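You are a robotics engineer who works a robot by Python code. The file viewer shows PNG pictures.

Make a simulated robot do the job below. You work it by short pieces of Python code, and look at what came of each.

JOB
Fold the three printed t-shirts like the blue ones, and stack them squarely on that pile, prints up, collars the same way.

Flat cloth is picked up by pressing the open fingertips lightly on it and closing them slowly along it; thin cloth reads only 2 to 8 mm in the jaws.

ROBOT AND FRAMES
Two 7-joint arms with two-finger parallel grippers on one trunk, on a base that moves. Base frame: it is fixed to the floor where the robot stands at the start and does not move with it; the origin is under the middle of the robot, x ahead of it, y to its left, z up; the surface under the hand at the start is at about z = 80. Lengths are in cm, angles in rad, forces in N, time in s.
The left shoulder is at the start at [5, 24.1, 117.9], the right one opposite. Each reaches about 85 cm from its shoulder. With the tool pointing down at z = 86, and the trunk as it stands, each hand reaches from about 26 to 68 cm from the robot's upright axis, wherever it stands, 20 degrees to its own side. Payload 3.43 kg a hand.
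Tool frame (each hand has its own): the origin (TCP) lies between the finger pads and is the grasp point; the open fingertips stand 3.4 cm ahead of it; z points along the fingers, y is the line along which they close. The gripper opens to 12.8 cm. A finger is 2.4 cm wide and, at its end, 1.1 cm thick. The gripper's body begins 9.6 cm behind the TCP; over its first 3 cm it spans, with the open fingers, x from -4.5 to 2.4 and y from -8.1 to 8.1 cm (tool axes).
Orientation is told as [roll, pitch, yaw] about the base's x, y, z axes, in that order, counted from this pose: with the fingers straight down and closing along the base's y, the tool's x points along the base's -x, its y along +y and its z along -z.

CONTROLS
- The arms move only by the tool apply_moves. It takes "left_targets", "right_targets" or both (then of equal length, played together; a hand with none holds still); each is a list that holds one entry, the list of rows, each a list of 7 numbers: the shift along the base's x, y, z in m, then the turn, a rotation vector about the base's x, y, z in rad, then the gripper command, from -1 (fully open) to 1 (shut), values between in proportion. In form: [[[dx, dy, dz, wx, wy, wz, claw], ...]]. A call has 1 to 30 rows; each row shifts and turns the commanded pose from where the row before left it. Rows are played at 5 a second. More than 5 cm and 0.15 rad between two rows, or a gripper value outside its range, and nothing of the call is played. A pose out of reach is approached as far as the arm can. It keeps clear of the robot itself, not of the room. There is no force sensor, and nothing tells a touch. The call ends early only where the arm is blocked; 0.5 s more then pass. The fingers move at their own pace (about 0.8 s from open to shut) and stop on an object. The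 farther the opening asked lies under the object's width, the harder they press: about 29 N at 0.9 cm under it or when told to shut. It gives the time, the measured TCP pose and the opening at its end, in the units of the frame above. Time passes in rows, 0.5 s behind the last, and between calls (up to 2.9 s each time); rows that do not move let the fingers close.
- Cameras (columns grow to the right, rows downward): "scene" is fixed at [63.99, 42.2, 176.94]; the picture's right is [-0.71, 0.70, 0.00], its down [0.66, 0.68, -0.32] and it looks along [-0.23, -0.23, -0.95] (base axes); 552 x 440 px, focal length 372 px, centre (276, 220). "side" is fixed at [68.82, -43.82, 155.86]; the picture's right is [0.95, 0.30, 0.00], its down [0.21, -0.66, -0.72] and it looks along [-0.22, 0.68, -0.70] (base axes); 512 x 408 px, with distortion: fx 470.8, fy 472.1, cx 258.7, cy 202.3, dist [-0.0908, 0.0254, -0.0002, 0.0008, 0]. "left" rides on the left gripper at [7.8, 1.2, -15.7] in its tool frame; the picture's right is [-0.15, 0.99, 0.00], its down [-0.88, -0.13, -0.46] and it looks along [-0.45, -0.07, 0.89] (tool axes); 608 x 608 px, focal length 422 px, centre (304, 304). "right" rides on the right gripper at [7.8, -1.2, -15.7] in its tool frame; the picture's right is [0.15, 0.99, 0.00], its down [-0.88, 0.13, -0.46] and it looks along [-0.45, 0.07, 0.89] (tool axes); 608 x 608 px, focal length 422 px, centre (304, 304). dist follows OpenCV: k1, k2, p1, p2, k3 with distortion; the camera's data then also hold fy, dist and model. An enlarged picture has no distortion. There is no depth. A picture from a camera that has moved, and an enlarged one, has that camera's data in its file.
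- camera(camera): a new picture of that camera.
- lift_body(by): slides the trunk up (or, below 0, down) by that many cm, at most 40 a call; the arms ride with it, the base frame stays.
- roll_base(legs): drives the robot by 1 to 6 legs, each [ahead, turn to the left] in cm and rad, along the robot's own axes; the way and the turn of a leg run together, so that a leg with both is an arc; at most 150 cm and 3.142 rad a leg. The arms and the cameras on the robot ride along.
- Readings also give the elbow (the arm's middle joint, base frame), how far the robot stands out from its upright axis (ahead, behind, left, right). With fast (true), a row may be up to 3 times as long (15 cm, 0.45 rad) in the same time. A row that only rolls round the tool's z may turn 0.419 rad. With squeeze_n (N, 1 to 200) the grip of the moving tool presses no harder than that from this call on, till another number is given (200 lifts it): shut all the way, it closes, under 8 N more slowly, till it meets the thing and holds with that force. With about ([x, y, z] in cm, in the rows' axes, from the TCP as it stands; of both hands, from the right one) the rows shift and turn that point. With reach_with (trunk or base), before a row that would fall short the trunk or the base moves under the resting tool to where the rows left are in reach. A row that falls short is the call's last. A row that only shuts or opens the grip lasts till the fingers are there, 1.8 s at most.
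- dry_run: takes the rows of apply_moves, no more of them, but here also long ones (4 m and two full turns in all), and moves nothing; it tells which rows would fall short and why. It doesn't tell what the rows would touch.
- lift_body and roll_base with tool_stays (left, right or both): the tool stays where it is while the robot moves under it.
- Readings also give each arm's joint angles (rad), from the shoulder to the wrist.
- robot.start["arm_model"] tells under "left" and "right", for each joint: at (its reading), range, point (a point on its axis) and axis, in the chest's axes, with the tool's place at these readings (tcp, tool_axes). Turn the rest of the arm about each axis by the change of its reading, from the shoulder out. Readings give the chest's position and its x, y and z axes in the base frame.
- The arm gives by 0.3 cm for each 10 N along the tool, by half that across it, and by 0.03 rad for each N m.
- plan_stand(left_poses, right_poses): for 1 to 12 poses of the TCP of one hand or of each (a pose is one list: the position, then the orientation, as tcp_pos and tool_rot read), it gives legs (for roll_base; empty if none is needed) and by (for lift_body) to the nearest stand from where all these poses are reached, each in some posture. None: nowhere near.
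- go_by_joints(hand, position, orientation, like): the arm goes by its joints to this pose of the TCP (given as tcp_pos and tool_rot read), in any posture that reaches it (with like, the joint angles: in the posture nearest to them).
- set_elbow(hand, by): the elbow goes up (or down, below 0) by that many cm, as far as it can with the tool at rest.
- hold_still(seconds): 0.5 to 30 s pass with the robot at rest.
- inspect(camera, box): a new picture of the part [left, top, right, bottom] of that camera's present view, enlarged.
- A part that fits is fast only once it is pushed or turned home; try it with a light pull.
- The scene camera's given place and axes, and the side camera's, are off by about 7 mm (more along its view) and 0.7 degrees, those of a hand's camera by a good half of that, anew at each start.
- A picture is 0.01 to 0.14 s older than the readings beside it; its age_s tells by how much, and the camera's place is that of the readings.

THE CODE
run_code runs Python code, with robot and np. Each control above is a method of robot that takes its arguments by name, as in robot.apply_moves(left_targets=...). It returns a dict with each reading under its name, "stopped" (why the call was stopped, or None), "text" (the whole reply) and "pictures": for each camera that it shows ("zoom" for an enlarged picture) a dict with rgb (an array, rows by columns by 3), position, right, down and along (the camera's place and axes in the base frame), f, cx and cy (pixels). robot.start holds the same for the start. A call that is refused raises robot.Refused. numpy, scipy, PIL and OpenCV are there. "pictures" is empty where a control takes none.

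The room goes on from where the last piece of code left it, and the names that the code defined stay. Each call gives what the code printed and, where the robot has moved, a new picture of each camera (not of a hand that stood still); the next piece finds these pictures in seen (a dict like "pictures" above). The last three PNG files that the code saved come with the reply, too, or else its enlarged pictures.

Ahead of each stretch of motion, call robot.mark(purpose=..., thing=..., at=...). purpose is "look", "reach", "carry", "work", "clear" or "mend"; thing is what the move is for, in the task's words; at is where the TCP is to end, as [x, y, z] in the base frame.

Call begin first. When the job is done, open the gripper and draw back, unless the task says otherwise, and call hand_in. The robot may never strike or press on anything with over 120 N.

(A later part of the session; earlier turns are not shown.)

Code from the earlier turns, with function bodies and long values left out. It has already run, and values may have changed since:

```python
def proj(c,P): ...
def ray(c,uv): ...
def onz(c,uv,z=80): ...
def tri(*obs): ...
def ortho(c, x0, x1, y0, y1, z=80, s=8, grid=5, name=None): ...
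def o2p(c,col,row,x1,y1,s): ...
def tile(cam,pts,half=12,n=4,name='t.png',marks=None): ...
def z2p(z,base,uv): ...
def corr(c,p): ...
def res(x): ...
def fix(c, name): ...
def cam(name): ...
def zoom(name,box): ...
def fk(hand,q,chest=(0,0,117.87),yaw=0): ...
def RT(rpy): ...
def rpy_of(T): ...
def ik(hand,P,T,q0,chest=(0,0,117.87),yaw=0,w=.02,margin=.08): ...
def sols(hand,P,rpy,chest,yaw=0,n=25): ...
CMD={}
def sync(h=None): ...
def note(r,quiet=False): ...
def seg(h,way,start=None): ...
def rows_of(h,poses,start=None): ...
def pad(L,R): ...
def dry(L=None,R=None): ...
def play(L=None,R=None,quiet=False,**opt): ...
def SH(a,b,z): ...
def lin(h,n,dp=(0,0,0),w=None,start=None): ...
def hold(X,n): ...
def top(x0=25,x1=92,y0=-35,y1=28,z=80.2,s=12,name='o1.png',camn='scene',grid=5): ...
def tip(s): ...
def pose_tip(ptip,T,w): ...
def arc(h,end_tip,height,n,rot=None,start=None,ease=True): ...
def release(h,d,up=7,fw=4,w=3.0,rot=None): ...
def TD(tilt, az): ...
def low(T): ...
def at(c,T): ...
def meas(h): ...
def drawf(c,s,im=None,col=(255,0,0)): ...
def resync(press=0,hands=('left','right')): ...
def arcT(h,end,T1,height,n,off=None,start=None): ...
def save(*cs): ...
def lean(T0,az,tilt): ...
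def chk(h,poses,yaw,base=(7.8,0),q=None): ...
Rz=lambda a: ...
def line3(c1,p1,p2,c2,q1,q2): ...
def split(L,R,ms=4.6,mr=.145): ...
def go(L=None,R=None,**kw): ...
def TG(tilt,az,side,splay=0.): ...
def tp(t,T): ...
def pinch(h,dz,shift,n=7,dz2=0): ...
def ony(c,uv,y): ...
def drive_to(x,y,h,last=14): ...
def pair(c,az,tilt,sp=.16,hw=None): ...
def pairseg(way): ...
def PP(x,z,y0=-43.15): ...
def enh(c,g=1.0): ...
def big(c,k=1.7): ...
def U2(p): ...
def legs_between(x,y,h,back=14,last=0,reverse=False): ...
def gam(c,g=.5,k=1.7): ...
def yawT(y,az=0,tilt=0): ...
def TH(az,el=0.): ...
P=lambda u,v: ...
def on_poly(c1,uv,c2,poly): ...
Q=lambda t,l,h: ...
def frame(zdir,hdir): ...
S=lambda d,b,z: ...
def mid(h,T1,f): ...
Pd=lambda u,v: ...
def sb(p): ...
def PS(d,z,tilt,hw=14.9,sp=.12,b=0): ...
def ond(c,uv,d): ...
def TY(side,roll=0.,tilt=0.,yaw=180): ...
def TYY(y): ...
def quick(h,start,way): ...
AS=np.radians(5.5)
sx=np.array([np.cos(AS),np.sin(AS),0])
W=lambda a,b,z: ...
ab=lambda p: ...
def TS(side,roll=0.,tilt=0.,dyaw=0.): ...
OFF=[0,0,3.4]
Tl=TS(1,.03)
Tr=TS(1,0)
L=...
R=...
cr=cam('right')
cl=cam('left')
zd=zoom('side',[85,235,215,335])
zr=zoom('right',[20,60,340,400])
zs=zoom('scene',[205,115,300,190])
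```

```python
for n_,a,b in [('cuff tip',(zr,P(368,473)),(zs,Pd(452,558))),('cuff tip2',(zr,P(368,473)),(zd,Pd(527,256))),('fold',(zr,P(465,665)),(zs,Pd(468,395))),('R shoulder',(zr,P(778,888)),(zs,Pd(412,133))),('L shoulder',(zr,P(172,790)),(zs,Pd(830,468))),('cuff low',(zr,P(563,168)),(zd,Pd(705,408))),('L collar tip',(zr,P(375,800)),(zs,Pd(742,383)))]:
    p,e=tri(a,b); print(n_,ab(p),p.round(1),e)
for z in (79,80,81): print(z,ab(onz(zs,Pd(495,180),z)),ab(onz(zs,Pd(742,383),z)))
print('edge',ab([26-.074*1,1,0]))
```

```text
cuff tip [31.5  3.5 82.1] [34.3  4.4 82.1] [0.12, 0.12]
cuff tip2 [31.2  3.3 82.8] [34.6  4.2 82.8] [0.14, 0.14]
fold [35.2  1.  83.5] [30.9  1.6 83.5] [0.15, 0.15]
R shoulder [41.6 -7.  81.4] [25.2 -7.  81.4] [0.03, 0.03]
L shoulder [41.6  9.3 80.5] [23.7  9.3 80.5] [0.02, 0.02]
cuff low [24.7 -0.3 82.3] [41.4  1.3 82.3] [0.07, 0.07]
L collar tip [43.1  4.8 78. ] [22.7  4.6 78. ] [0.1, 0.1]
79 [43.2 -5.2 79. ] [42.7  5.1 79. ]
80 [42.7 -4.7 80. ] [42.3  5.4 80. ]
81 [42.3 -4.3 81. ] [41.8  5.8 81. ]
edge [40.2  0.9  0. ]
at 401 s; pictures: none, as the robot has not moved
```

```python
resync()
Tp=TG(0,AS,-1,0.); Tl=TG(-.15,AS,1,.13); Tr=TG(-.15,AS,-1,.13)
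Tm=TYY(135)
R=seg('right',[(6,tp(W(31.5,-1.5,87),Tm),Tm,3.5),(6,tp(W(32,1.2,84.5),Tp),Tp,3.5),(4,tp(W(32,1.2,81.35),Tp),Tp,3.5),(1,None,None,None),(3,tp(W(31,1,85.5),Tp),Tp,3.5),(8,tp(W(3,-5.1,85),Tr),Tr,3.8),(3,tp(W(1.0,-5.1,82.8),Tr),Tr,3.8)])
Tm=TYY(-135)
L=seg('left',[(7,tp(W(3,6,86.5),Tm),Tm,3.8),(8,tp(W(1.8,7,85),Tl),Tl,3.8),(16,tp(W(1.8,7,82.8),Tl),Tl,3.8)])
robot.mark(purpose='work',thing='yellow t-shirt (pat the sleeves flat)',at=list(tp(W(32,1.2,81.35),Tp).round(1)))
r=go(L[:17],R[:17])
robot.mark(purpose='reach',thing='hem corners of the yellow t-shirt',at=list(tp(W(1.0,-5.1,80.4),Tr).round(1)))
r=go(L[17:],R[17:])
cr=cam('right'); cl=cam('left'); top(12,72,-30,32,81,14,'o1.png'); save(big(cl),big(cr))
```

```text
left n 17 max step 0.94 0.109
right n 17 max step 1.05 0.135
every row is in reach
t 404.3 stop None base [8.36, 0.69, 0.031] chest [7.79, 0.72, 117.82]
  left [64.03, 11.12, 88.0] [-0.154, -0.124, -1.457] open 3.8 | cmd [64.   11.23 88.01] q [ 1.58  0.22 -1.87  0.93  1.96 -1.37 -0.85]
  right [34.11, 2.11, 84.79] [0.005, 0.003, 1.67] open 3.51 | cmd [34.03  2.08 84.75] q [ 1.65  0.11 -1.96  2.09  1.45 -1.2   0.35]
left n 16 max step 0.16 0.0
right n 16 max step 4.55 0.025
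every row is in reach
t 407.9 stop None base [8.36, 0.69, 0.031] chest [7.99, 0.79, 117.61]
  left [63.92, 11.14, 86.3] [-0.152, -0.124, -1.459] open 3.8 | cmd [64.   11.23 86.13] q [ 1.55  0.21 -1.87  0.91  1.95 -1.35 -0.86]
  right [66.04, -1.53, 86.23] [0.158, -0.13, 1.646] open 3.81 | cmd [66.04 -1.61 86.13] q [ 1.47 -0.04 -1.73  0.53  1.84 -1.48 -1.08]
at 408 s; pictures: scene, right, left, side, o1.png, p0.png, p1.png
```

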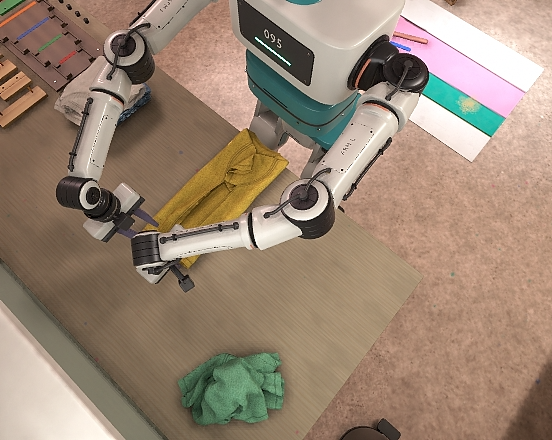

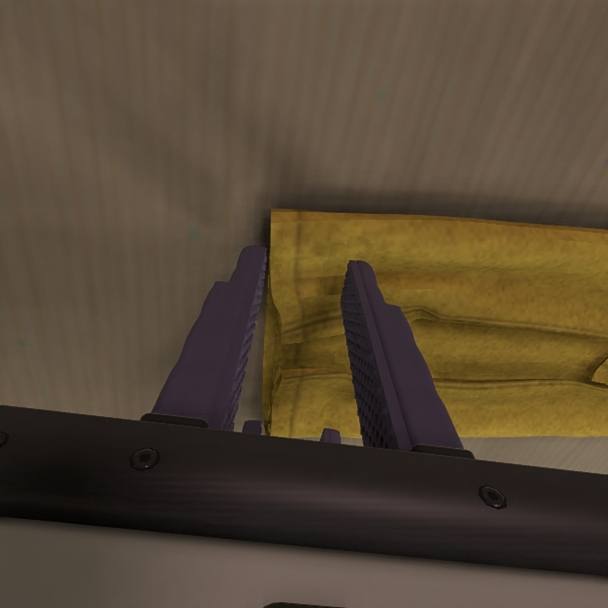

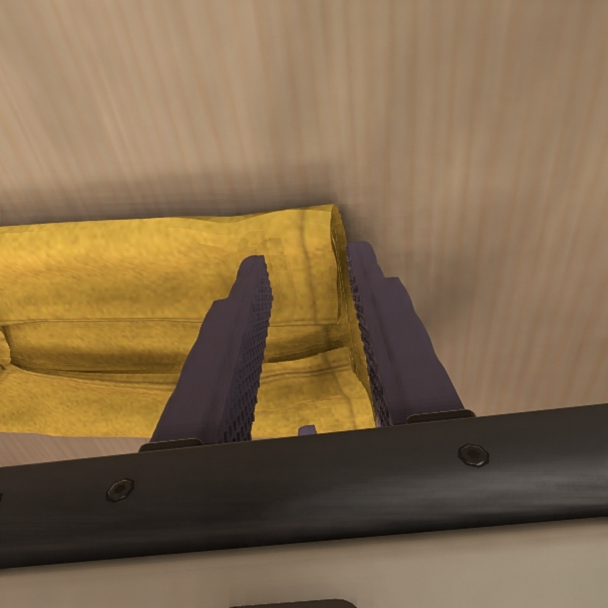

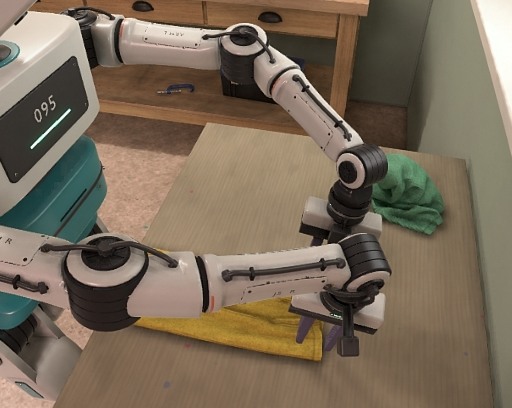

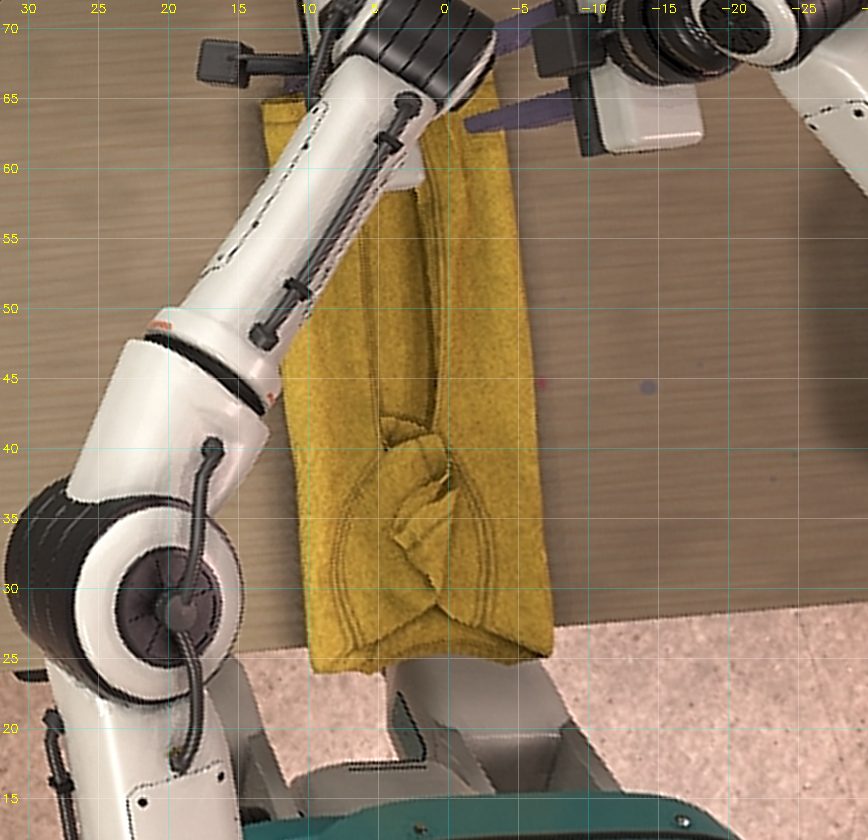

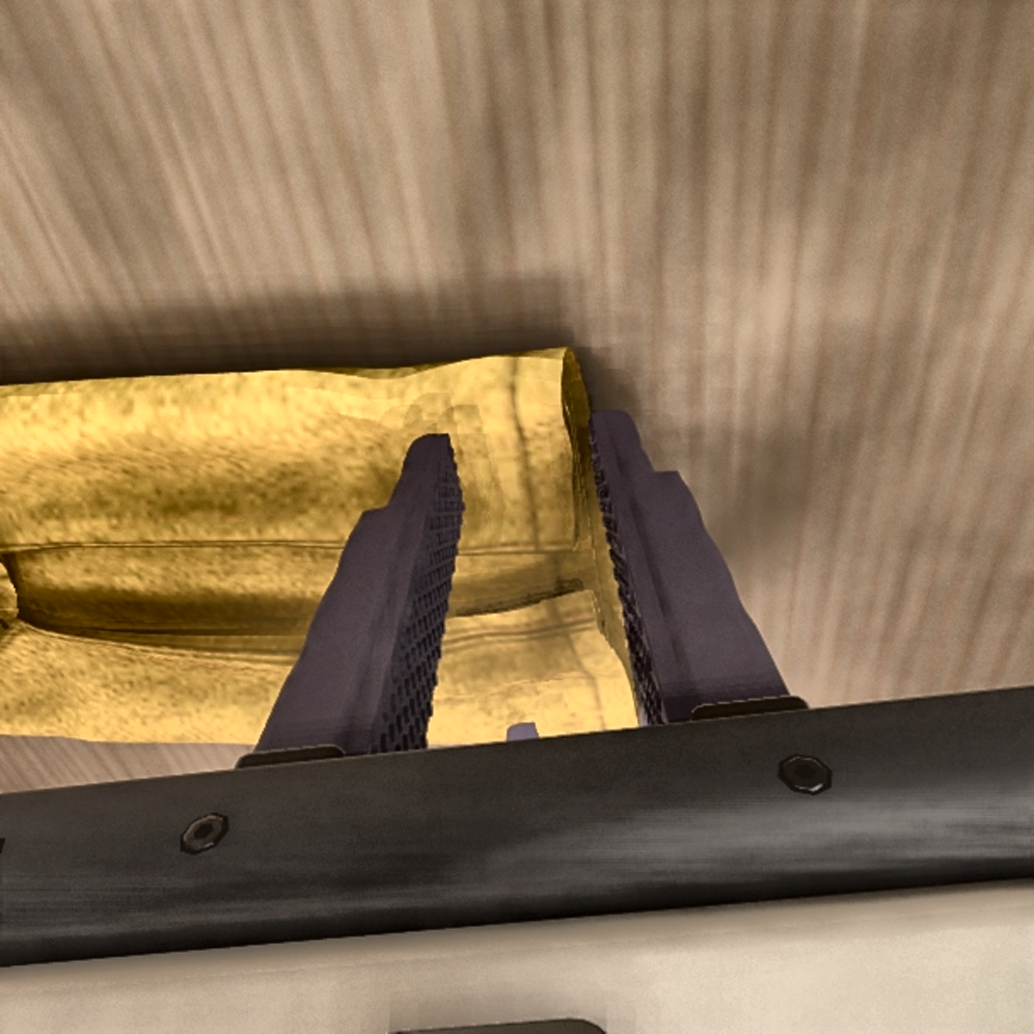

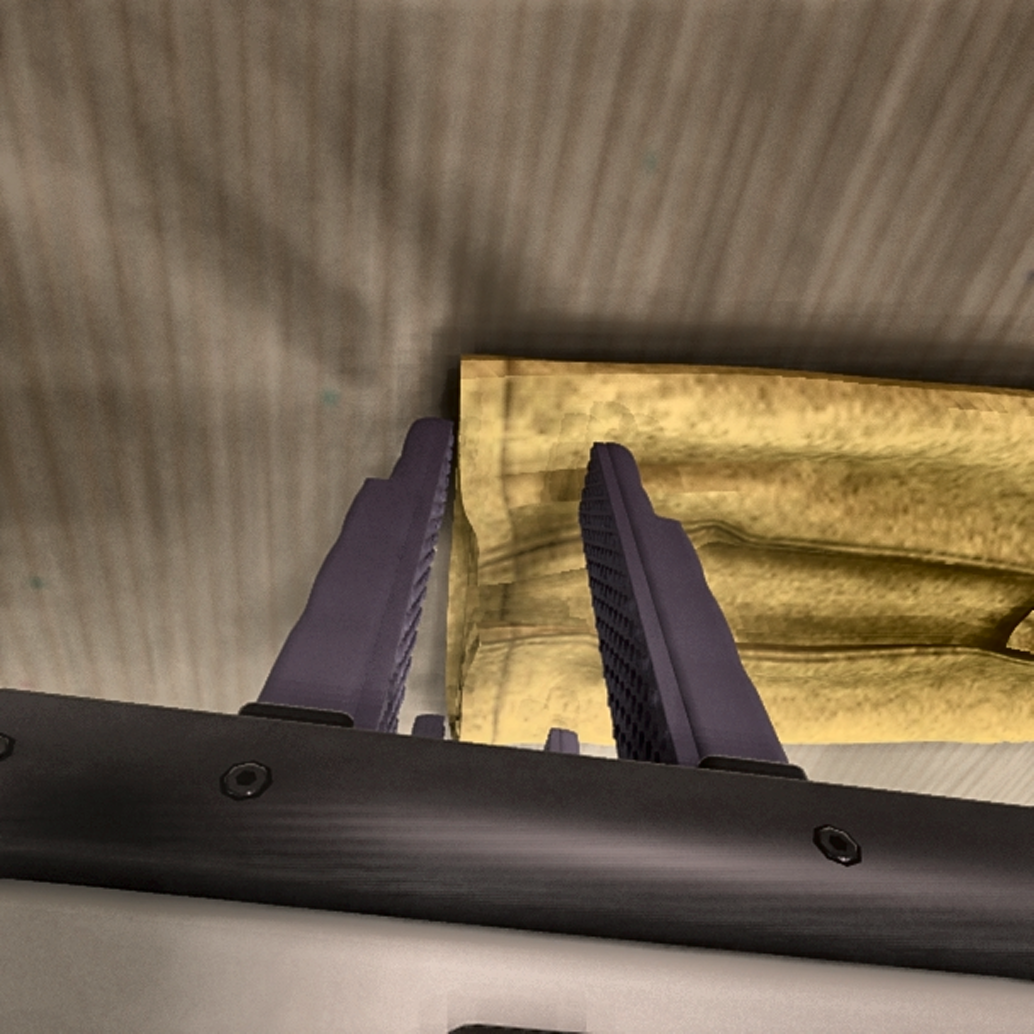

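```python
for uv in [(570,350),(588,400),(598,520),(570,500)]: print('L',uv,ab(onz(cl,Pd(*uv),80.3)),ab(onz(cl,Pd(*uv),81.2)))
for uv in [(461,356),(458,440),(450,560)]: print('R',uv,ab(onz(cr,Pd(*uv),80.3)),ab(onz(cr,Pd(*uv),81.2)))
resync()
L=seg('left',[(5,tp(W(1.4,7.0,80.55),Tl),Tl,3.8)]); R=seg('right',[(5,tp(W(0.8,-5.1,80.55),Tr),Tr,3.8)])
print(dry(L,R))
save(drawf(cl,L[-1]),drawf(cr,R[-1]))
```

```text
L (570, 350) [ 0.5  9.2 80.3] [ 0.4  9.6 81.2]
L (588, 400) [ 0.1  7.6 80.3] [ 0.   8.  81.2]
L (598, 520) [ 0.2  3.2 80.3] [ 0.1  3.8 81.2]
L (570, 500) [ 1.   4.  80.3] [ 0.9  4.6 81.2]
R (461, 356) [-0.7 -7.2 80.3] [-0.8 -7.6 81.2]
R (458, 440) [-0.5 -4.5 80.3] [-0.6 -5.  81.2]
R (450, 560) [-0.3  0.3 80.3] [-0.4 -0.4 81.2]
left n 5 max step 0.49 0.001
right n 5 max step 0.47 0.001
every row is in reach
True
at 408 s; pictures: scene, side, p0.png, p1.png
```

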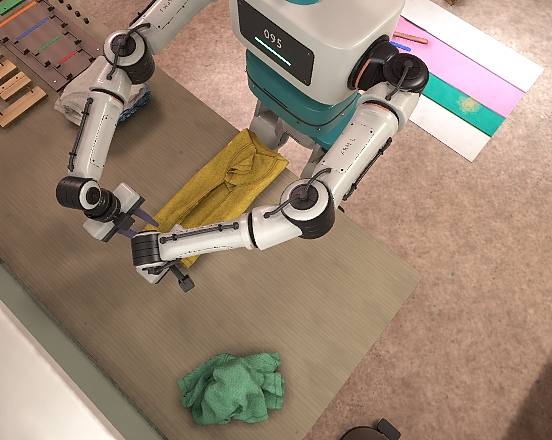

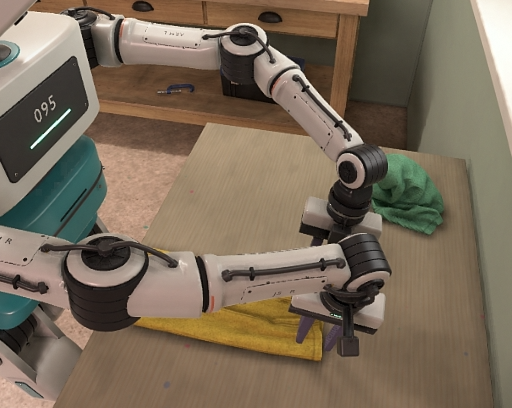

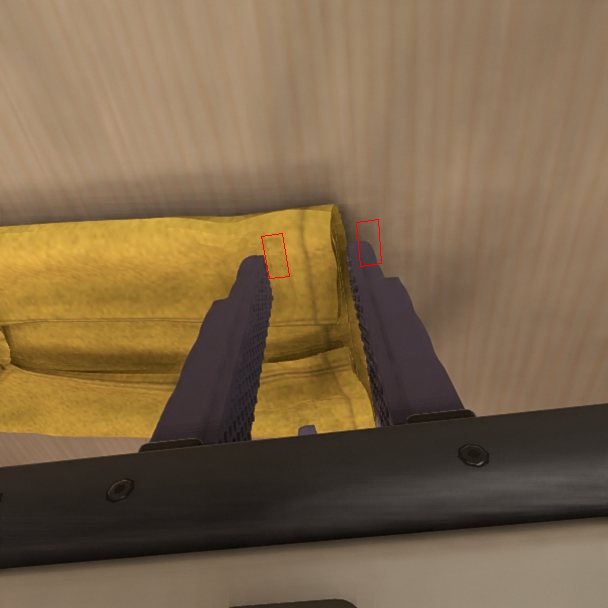

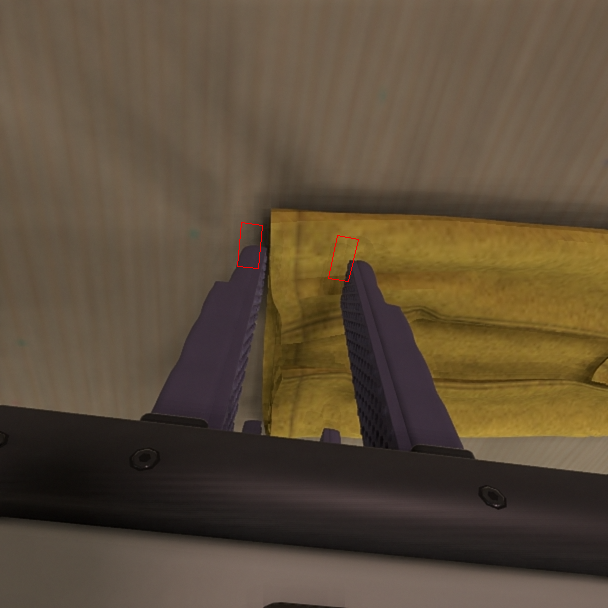

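```python
L=seg('left',[(5,tp(W(1.55,7.1,80.55),Tl),Tl,3.8)]); R=seg('right',[(5,tp(W(0.95,-5.2,80.55),Tr),Tr,3.8)])
r=go(L,R); resync()
zl_,zr_=tip(meas('left'))[2],tip(meas('right'))[2]; print(zl_,zr_)
L=pinch('left',80.4-zl_,-sx*1.6,n=7,dz2=-.05); R=pinch('right',80.4-zr_,-sx*1.6,n=7,dz2=-.05)
r=go(L,R)
print(ab(tip(meas('left'))),ab(tip(meas('right'))))
zl=zoom('left',[200,150,420,370]); zr=zoom('right',[200,150,420,370]); save(gam(zl,.9,1.5),gam(zr,.7,1.5))
```

```text
left n 5 max step 0.49 0.001
right n 5 max step 0.47 0.001
every row is in reach
t 409.4 stop None base [8.36, 0.69, 0.031] chest [7.95, 0.78, 117.62]
  left [64.1, 11.29, 83.95] [-0.153, -0.124, -1.448] open 3.77 | cmd [64.24 11.36 83.88] q [ 1.5   0.19 -1.87  0.85  1.93 -1.33 -0.89]
  right [66.2, -1.76, 83.92] [0.155, -0.128, 1.642] open 3.78 | cmd [66.1  -1.71 83.88] q [ 1.42 -0.07 -1.72  0.45  1.82 -1.46 -1.13]
80.61551849514906 80.58824213099102
left n 11 max step 0.23 0.0
right n 11 max step 0.23 0.0
every row is in reach
t 411.6 stop None base [8.36, 0.69, 0.031] chest [7.94, 0.77, 117.56]
  left [62.8, 11.08, 83.7] [-0.147, -0.131, -1.446] open 0.73 | cmd [62.51 11.14 83.68] q [ 1.53  0.24 -1.9   0.98  1.93 -1.28 -0.82]
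  right [64.68, -1.88, 83.8] [0.147, -0.134, 1.651] open 0.39 | cmd [64.61 -1.91 83.68] q [ 1.46  0.05 -1.79  0.71  1.86 -1.39 -1.01]
[ 3.   7.  80.4] [ 2.4 -5.2 80.5]
at 412 s; pictures: scene, right, left, side, p0.png, p1.png
```

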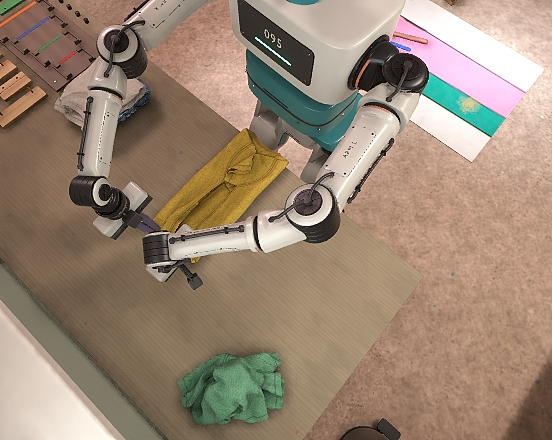

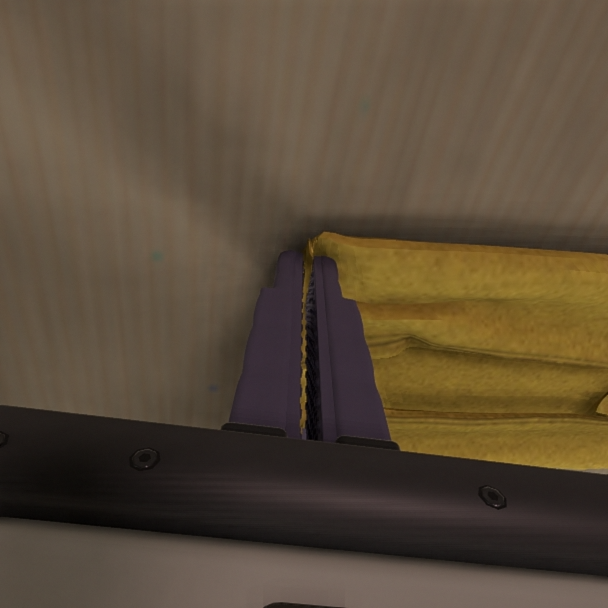

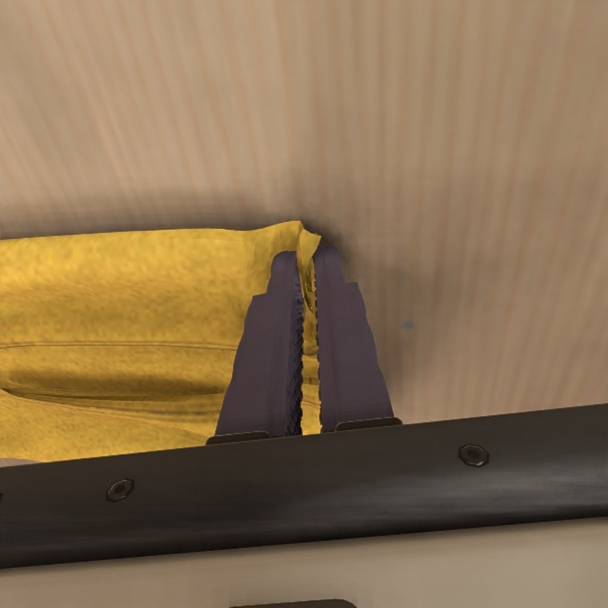

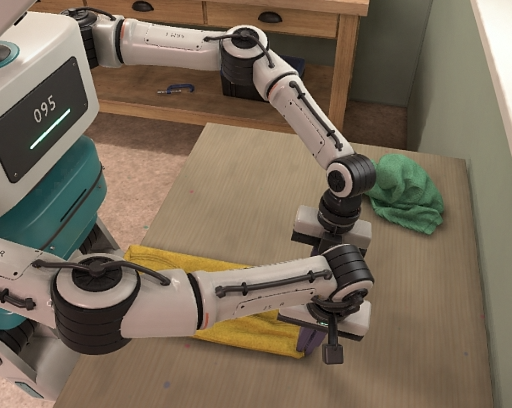

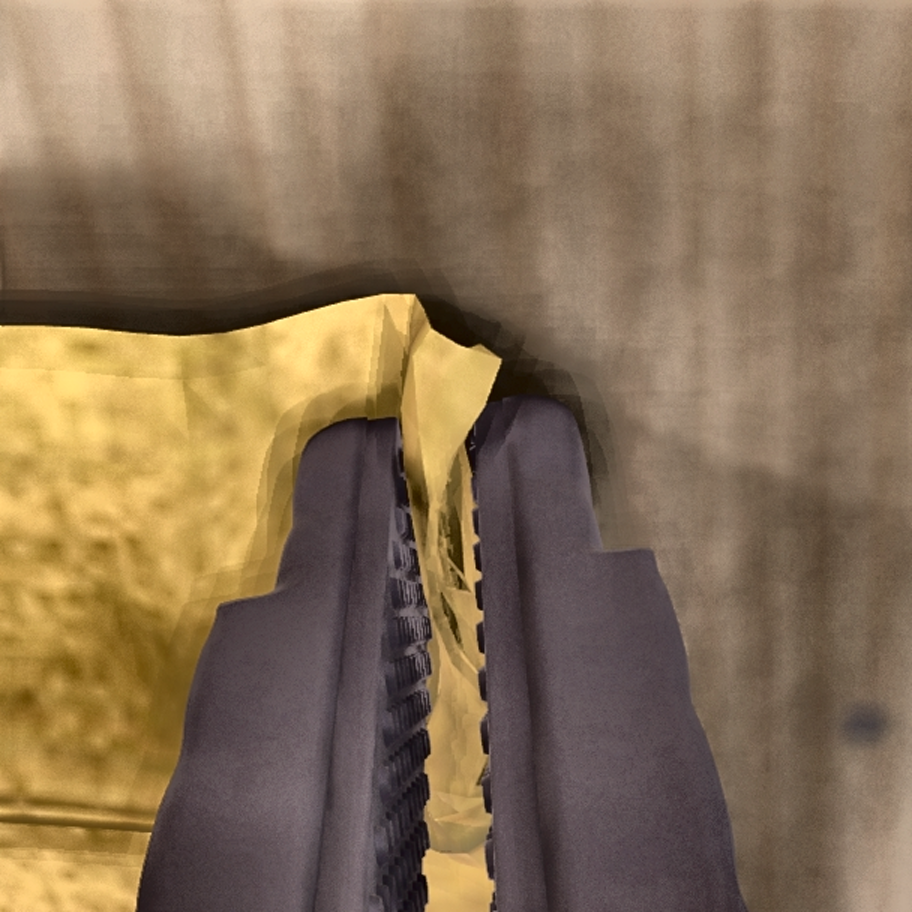

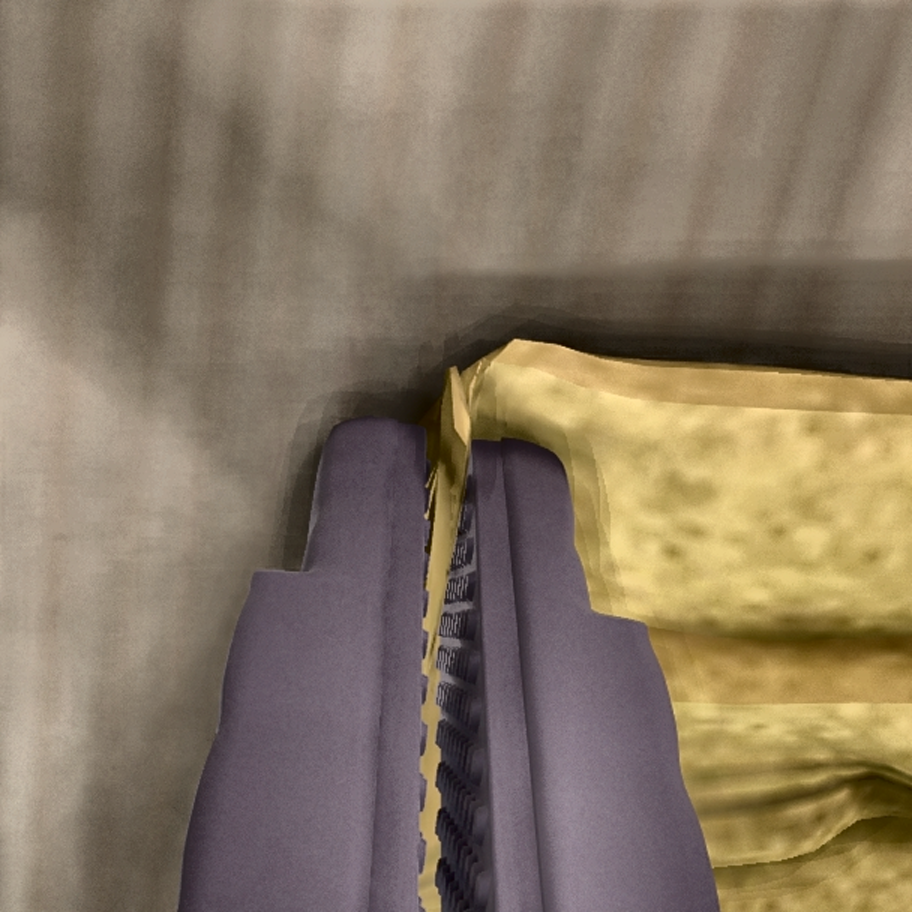

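```python
resync(); CMD['left']['w']=0; CMD['right']['w']=0
BC=.95; HW=6.12
def PW(a,z,tilt,sp=.13,hw=None,b=None): return pair(W(a,BC if b is None else b,z),AS,tilt,sp,HW if hw is None else hw)
L=seg('left',[(2,tp(W(3.2,7,80.9),Tl),Tl,0),(4,tp(W(5.0,7,80.9),Tl),Tl,0)]); R=seg('right',[(2,tp(W(2.7,-5.2,80.9),Tr),Tr,0),(4,tp(W(4.5,-5.2,80.9),Tr),Tr,0)])
robot.mark(purpose='work',thing='yellow t-shirt (fold it in half)',at=list(PW(42.8,82.6,1.4)[0][0].round(1)))
r=go(L,R,quiet=True)
L,R=pairseg([(4,PW(6.5,84.5,0),0),(8,PW(14.2,92,.45),0)])
r=go(L,R)
top(12,72,-30,32,81,14,'o1.png'); save(big(cam('side')))
```

```text
left n 6 max step 0.64 0.005
right n 6 max step 0.6 0.004
every row is in reach
left n 12 max step 1.77 0.056
right n 12 max step 1.7 0.056
every row is in reach
t 416.2 stop None base [8.36, 0.69, 0.031] chest [7.89, 0.73, 117.45]
  left [49.44, 10.09, 94.91] [0.454, -0.116, -1.534] open 0.63 | cmd [49.69  9.92 95.04] q [ 1.99  0.52 -2.05  2.26  1.19 -1.12  0.3 ]
  right [50.86, -3.22, 94.65] [-0.454, -0.12, 1.72] open 0.35 | cmd [50.94 -3.14 95.04] q [ 1.84  0.52 -1.9   2.18  1.17 -1.18  0.12]
at 416 s; pictures: scene, right, left, side, o1.png, p0.png
```

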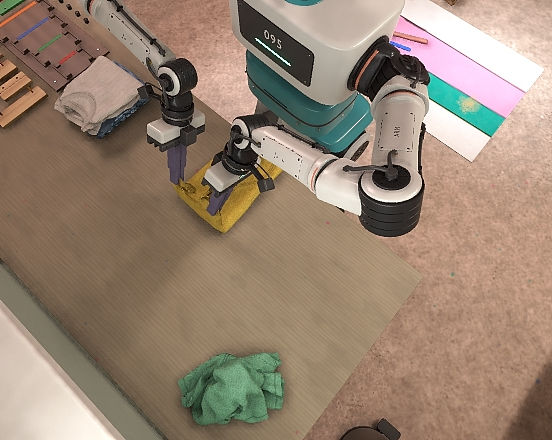

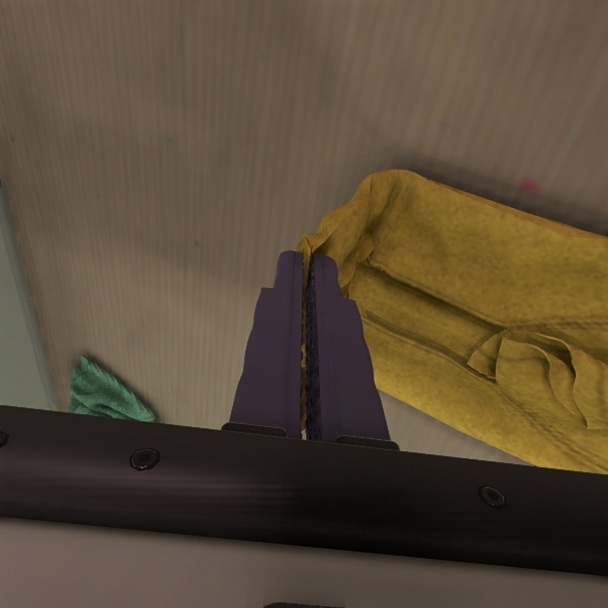

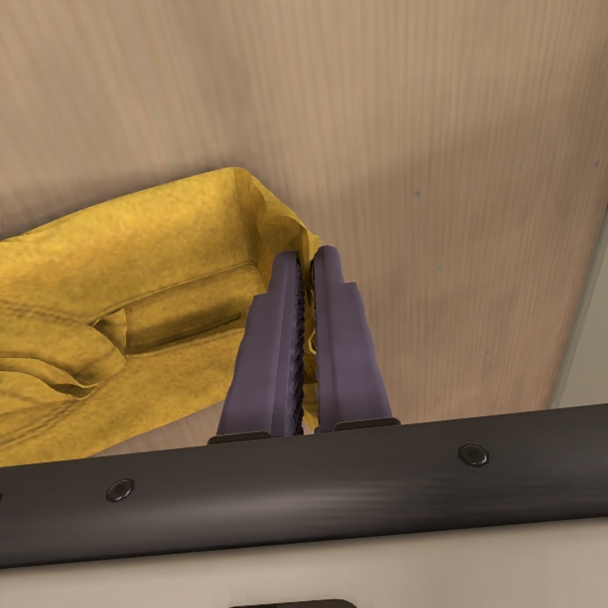

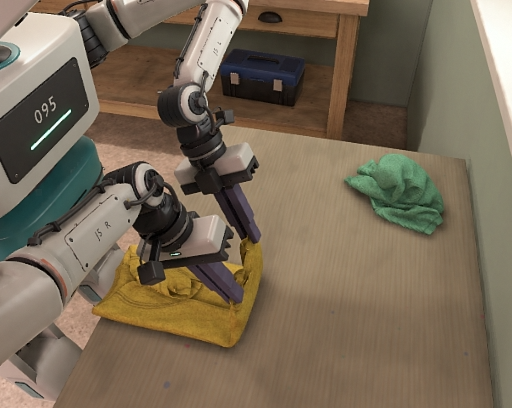

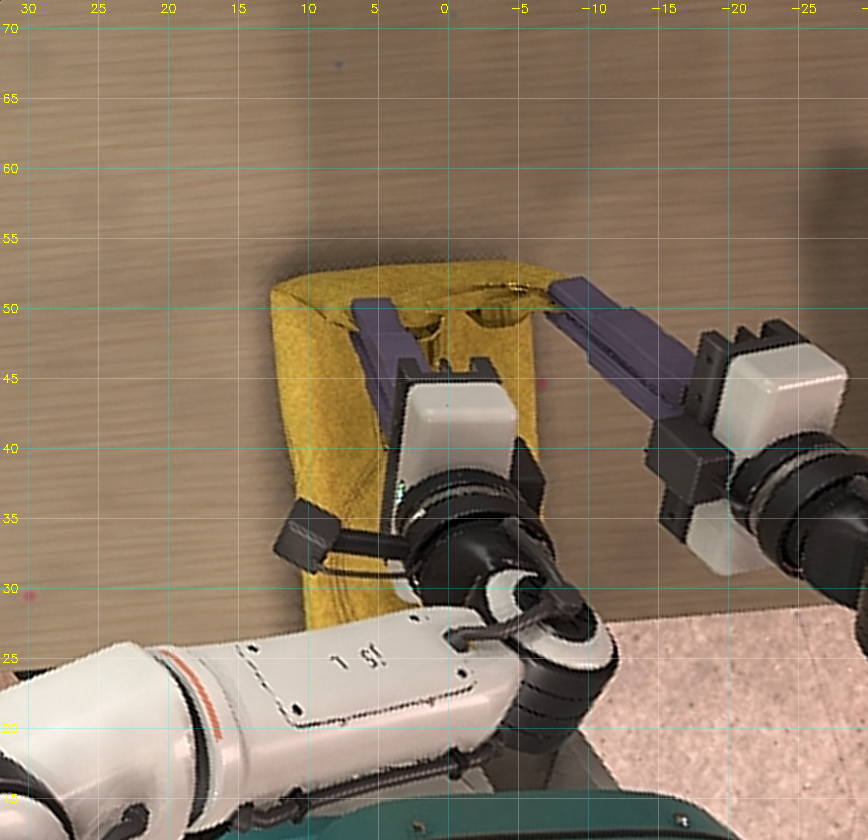

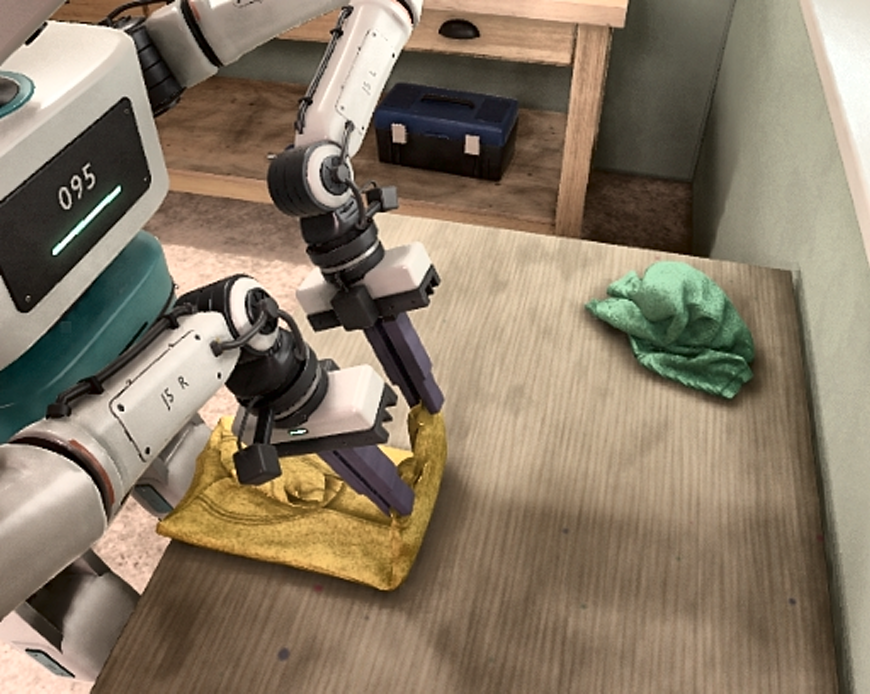

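```python
r=robot.roll_base(legs=[[-12,0]],tool_stays='both'); note(r,True)
r=robot.roll_base(legs=[[-19.5,0]]); note(r)
resync(); CMD['left']['w']=0; CMD['right']['w']=0
print(ab(tip(meas('left'))),ab(tip(meas('right'))))
top(12,62,-20,25,81,18,'o1.png'); zd=zoom('side',[70,220,250,360]); save(gam(zd,.8))
```

```text
t 421.7 stop None base [-23.45, -0.35, 0.035] chest [-23.18, -0.12, 117.61]
  left [30.22, 9.59, 94.97] [0.45, -0.116, -1.532] open 0.63 | cmd [49.69  9.92 95.04] q [ 1.91  0.46 -2.04  1.81  1.34 -0.99 -0.09]
  right [31.65, -3.6, 94.82] [-0.452, -0.12, 1.721] open 0.35 | cmd [50.94 -3.14 95.04] q [ 1.78  0.45 -1.88  1.73  1.32 -1.06 -0.27]
[33.6  8.6 91.9] [33.5 -3.8 91.8]
at 422 s; pictures: scene, right, left, side, o1.png, p0.png
```

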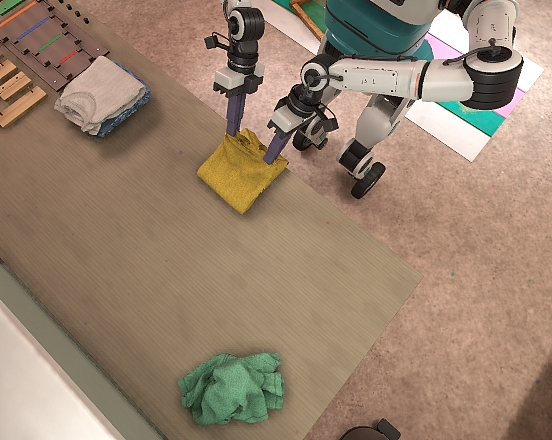

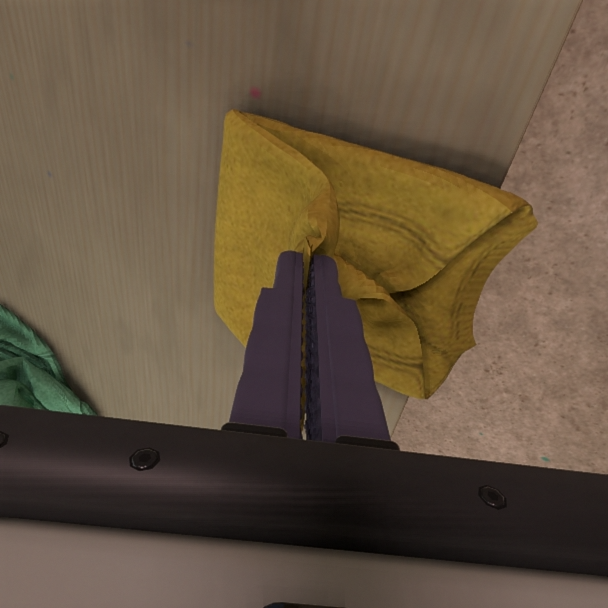

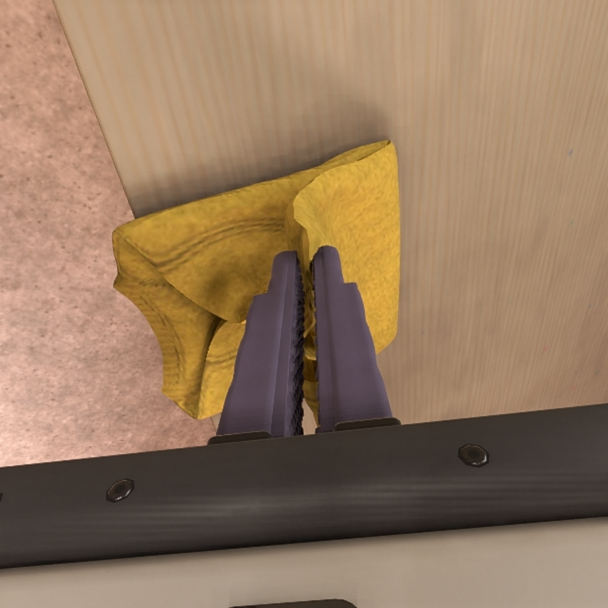

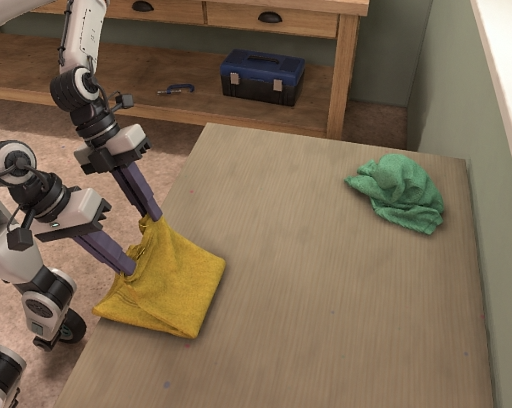

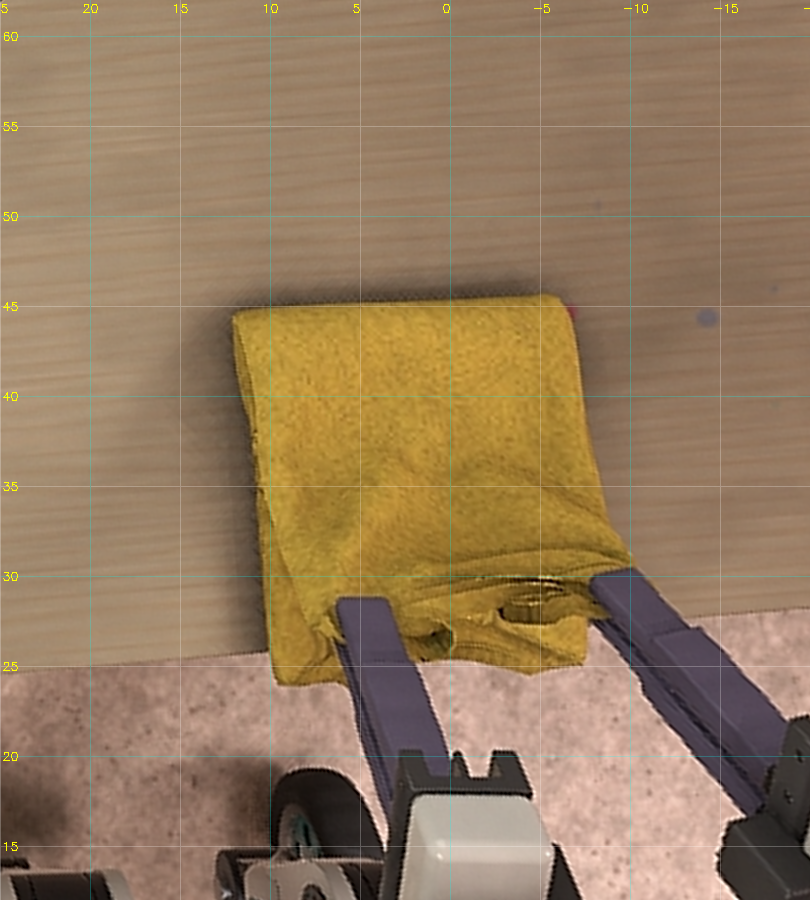

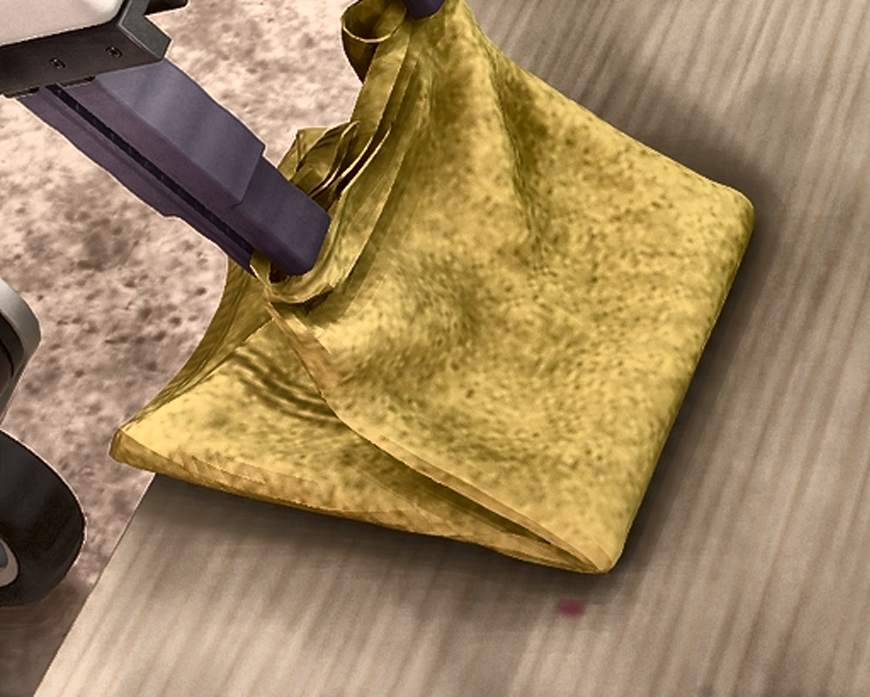

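```python
(pl,Tl),(pr,Tr)=PW(41.0,82.9,1.4,.22)
L=arcT('left',pl+3.4*Tl[:,2],Tl,1.0,13,OFF); R=arcT('right',pr+3.4*Tr[:,2],Tr,1.0,13,OFF)
r=go(L,R)
print(ab(tip(meas('left'))),ab(tip(meas('right'))))
top(12,62,-20,25,82,18,'o1.png'); zd=zoom('side',[50,220,230,360]); cl=cam('left'); save(gam(zd,.8),big(cl))
```

```text
left n 13 max step 1.47 0.074
right n 13 max step 1.47 0.073
every row is in reach
t 424.8 stop None base [-23.5, -0.35, 0.035] chest [-23.2, -0.13, 117.61]
  left [21.23, 7.48, 83.24] [1.407, -0.039, -1.687] open 0.62 | cmd [21.19  7.48 83.46] q [ 1.09  0.38 -2.25  1.95 -0.58 -1.7   0.57]
  right [22.45, -6.16, 83.49] [-1.401, -0.043, 1.877] open 0.34 | cmd [22.5  -6.18 83.46] q [ 1.07  0.55 -2.19  1.99 -0.73 -1.47  0.54]
[41.   7.1 82.7] [41.  -5.2 82.9]
at 425 s; pictures: scene, right, left, side, o1.png, p0.png, p1.png
```

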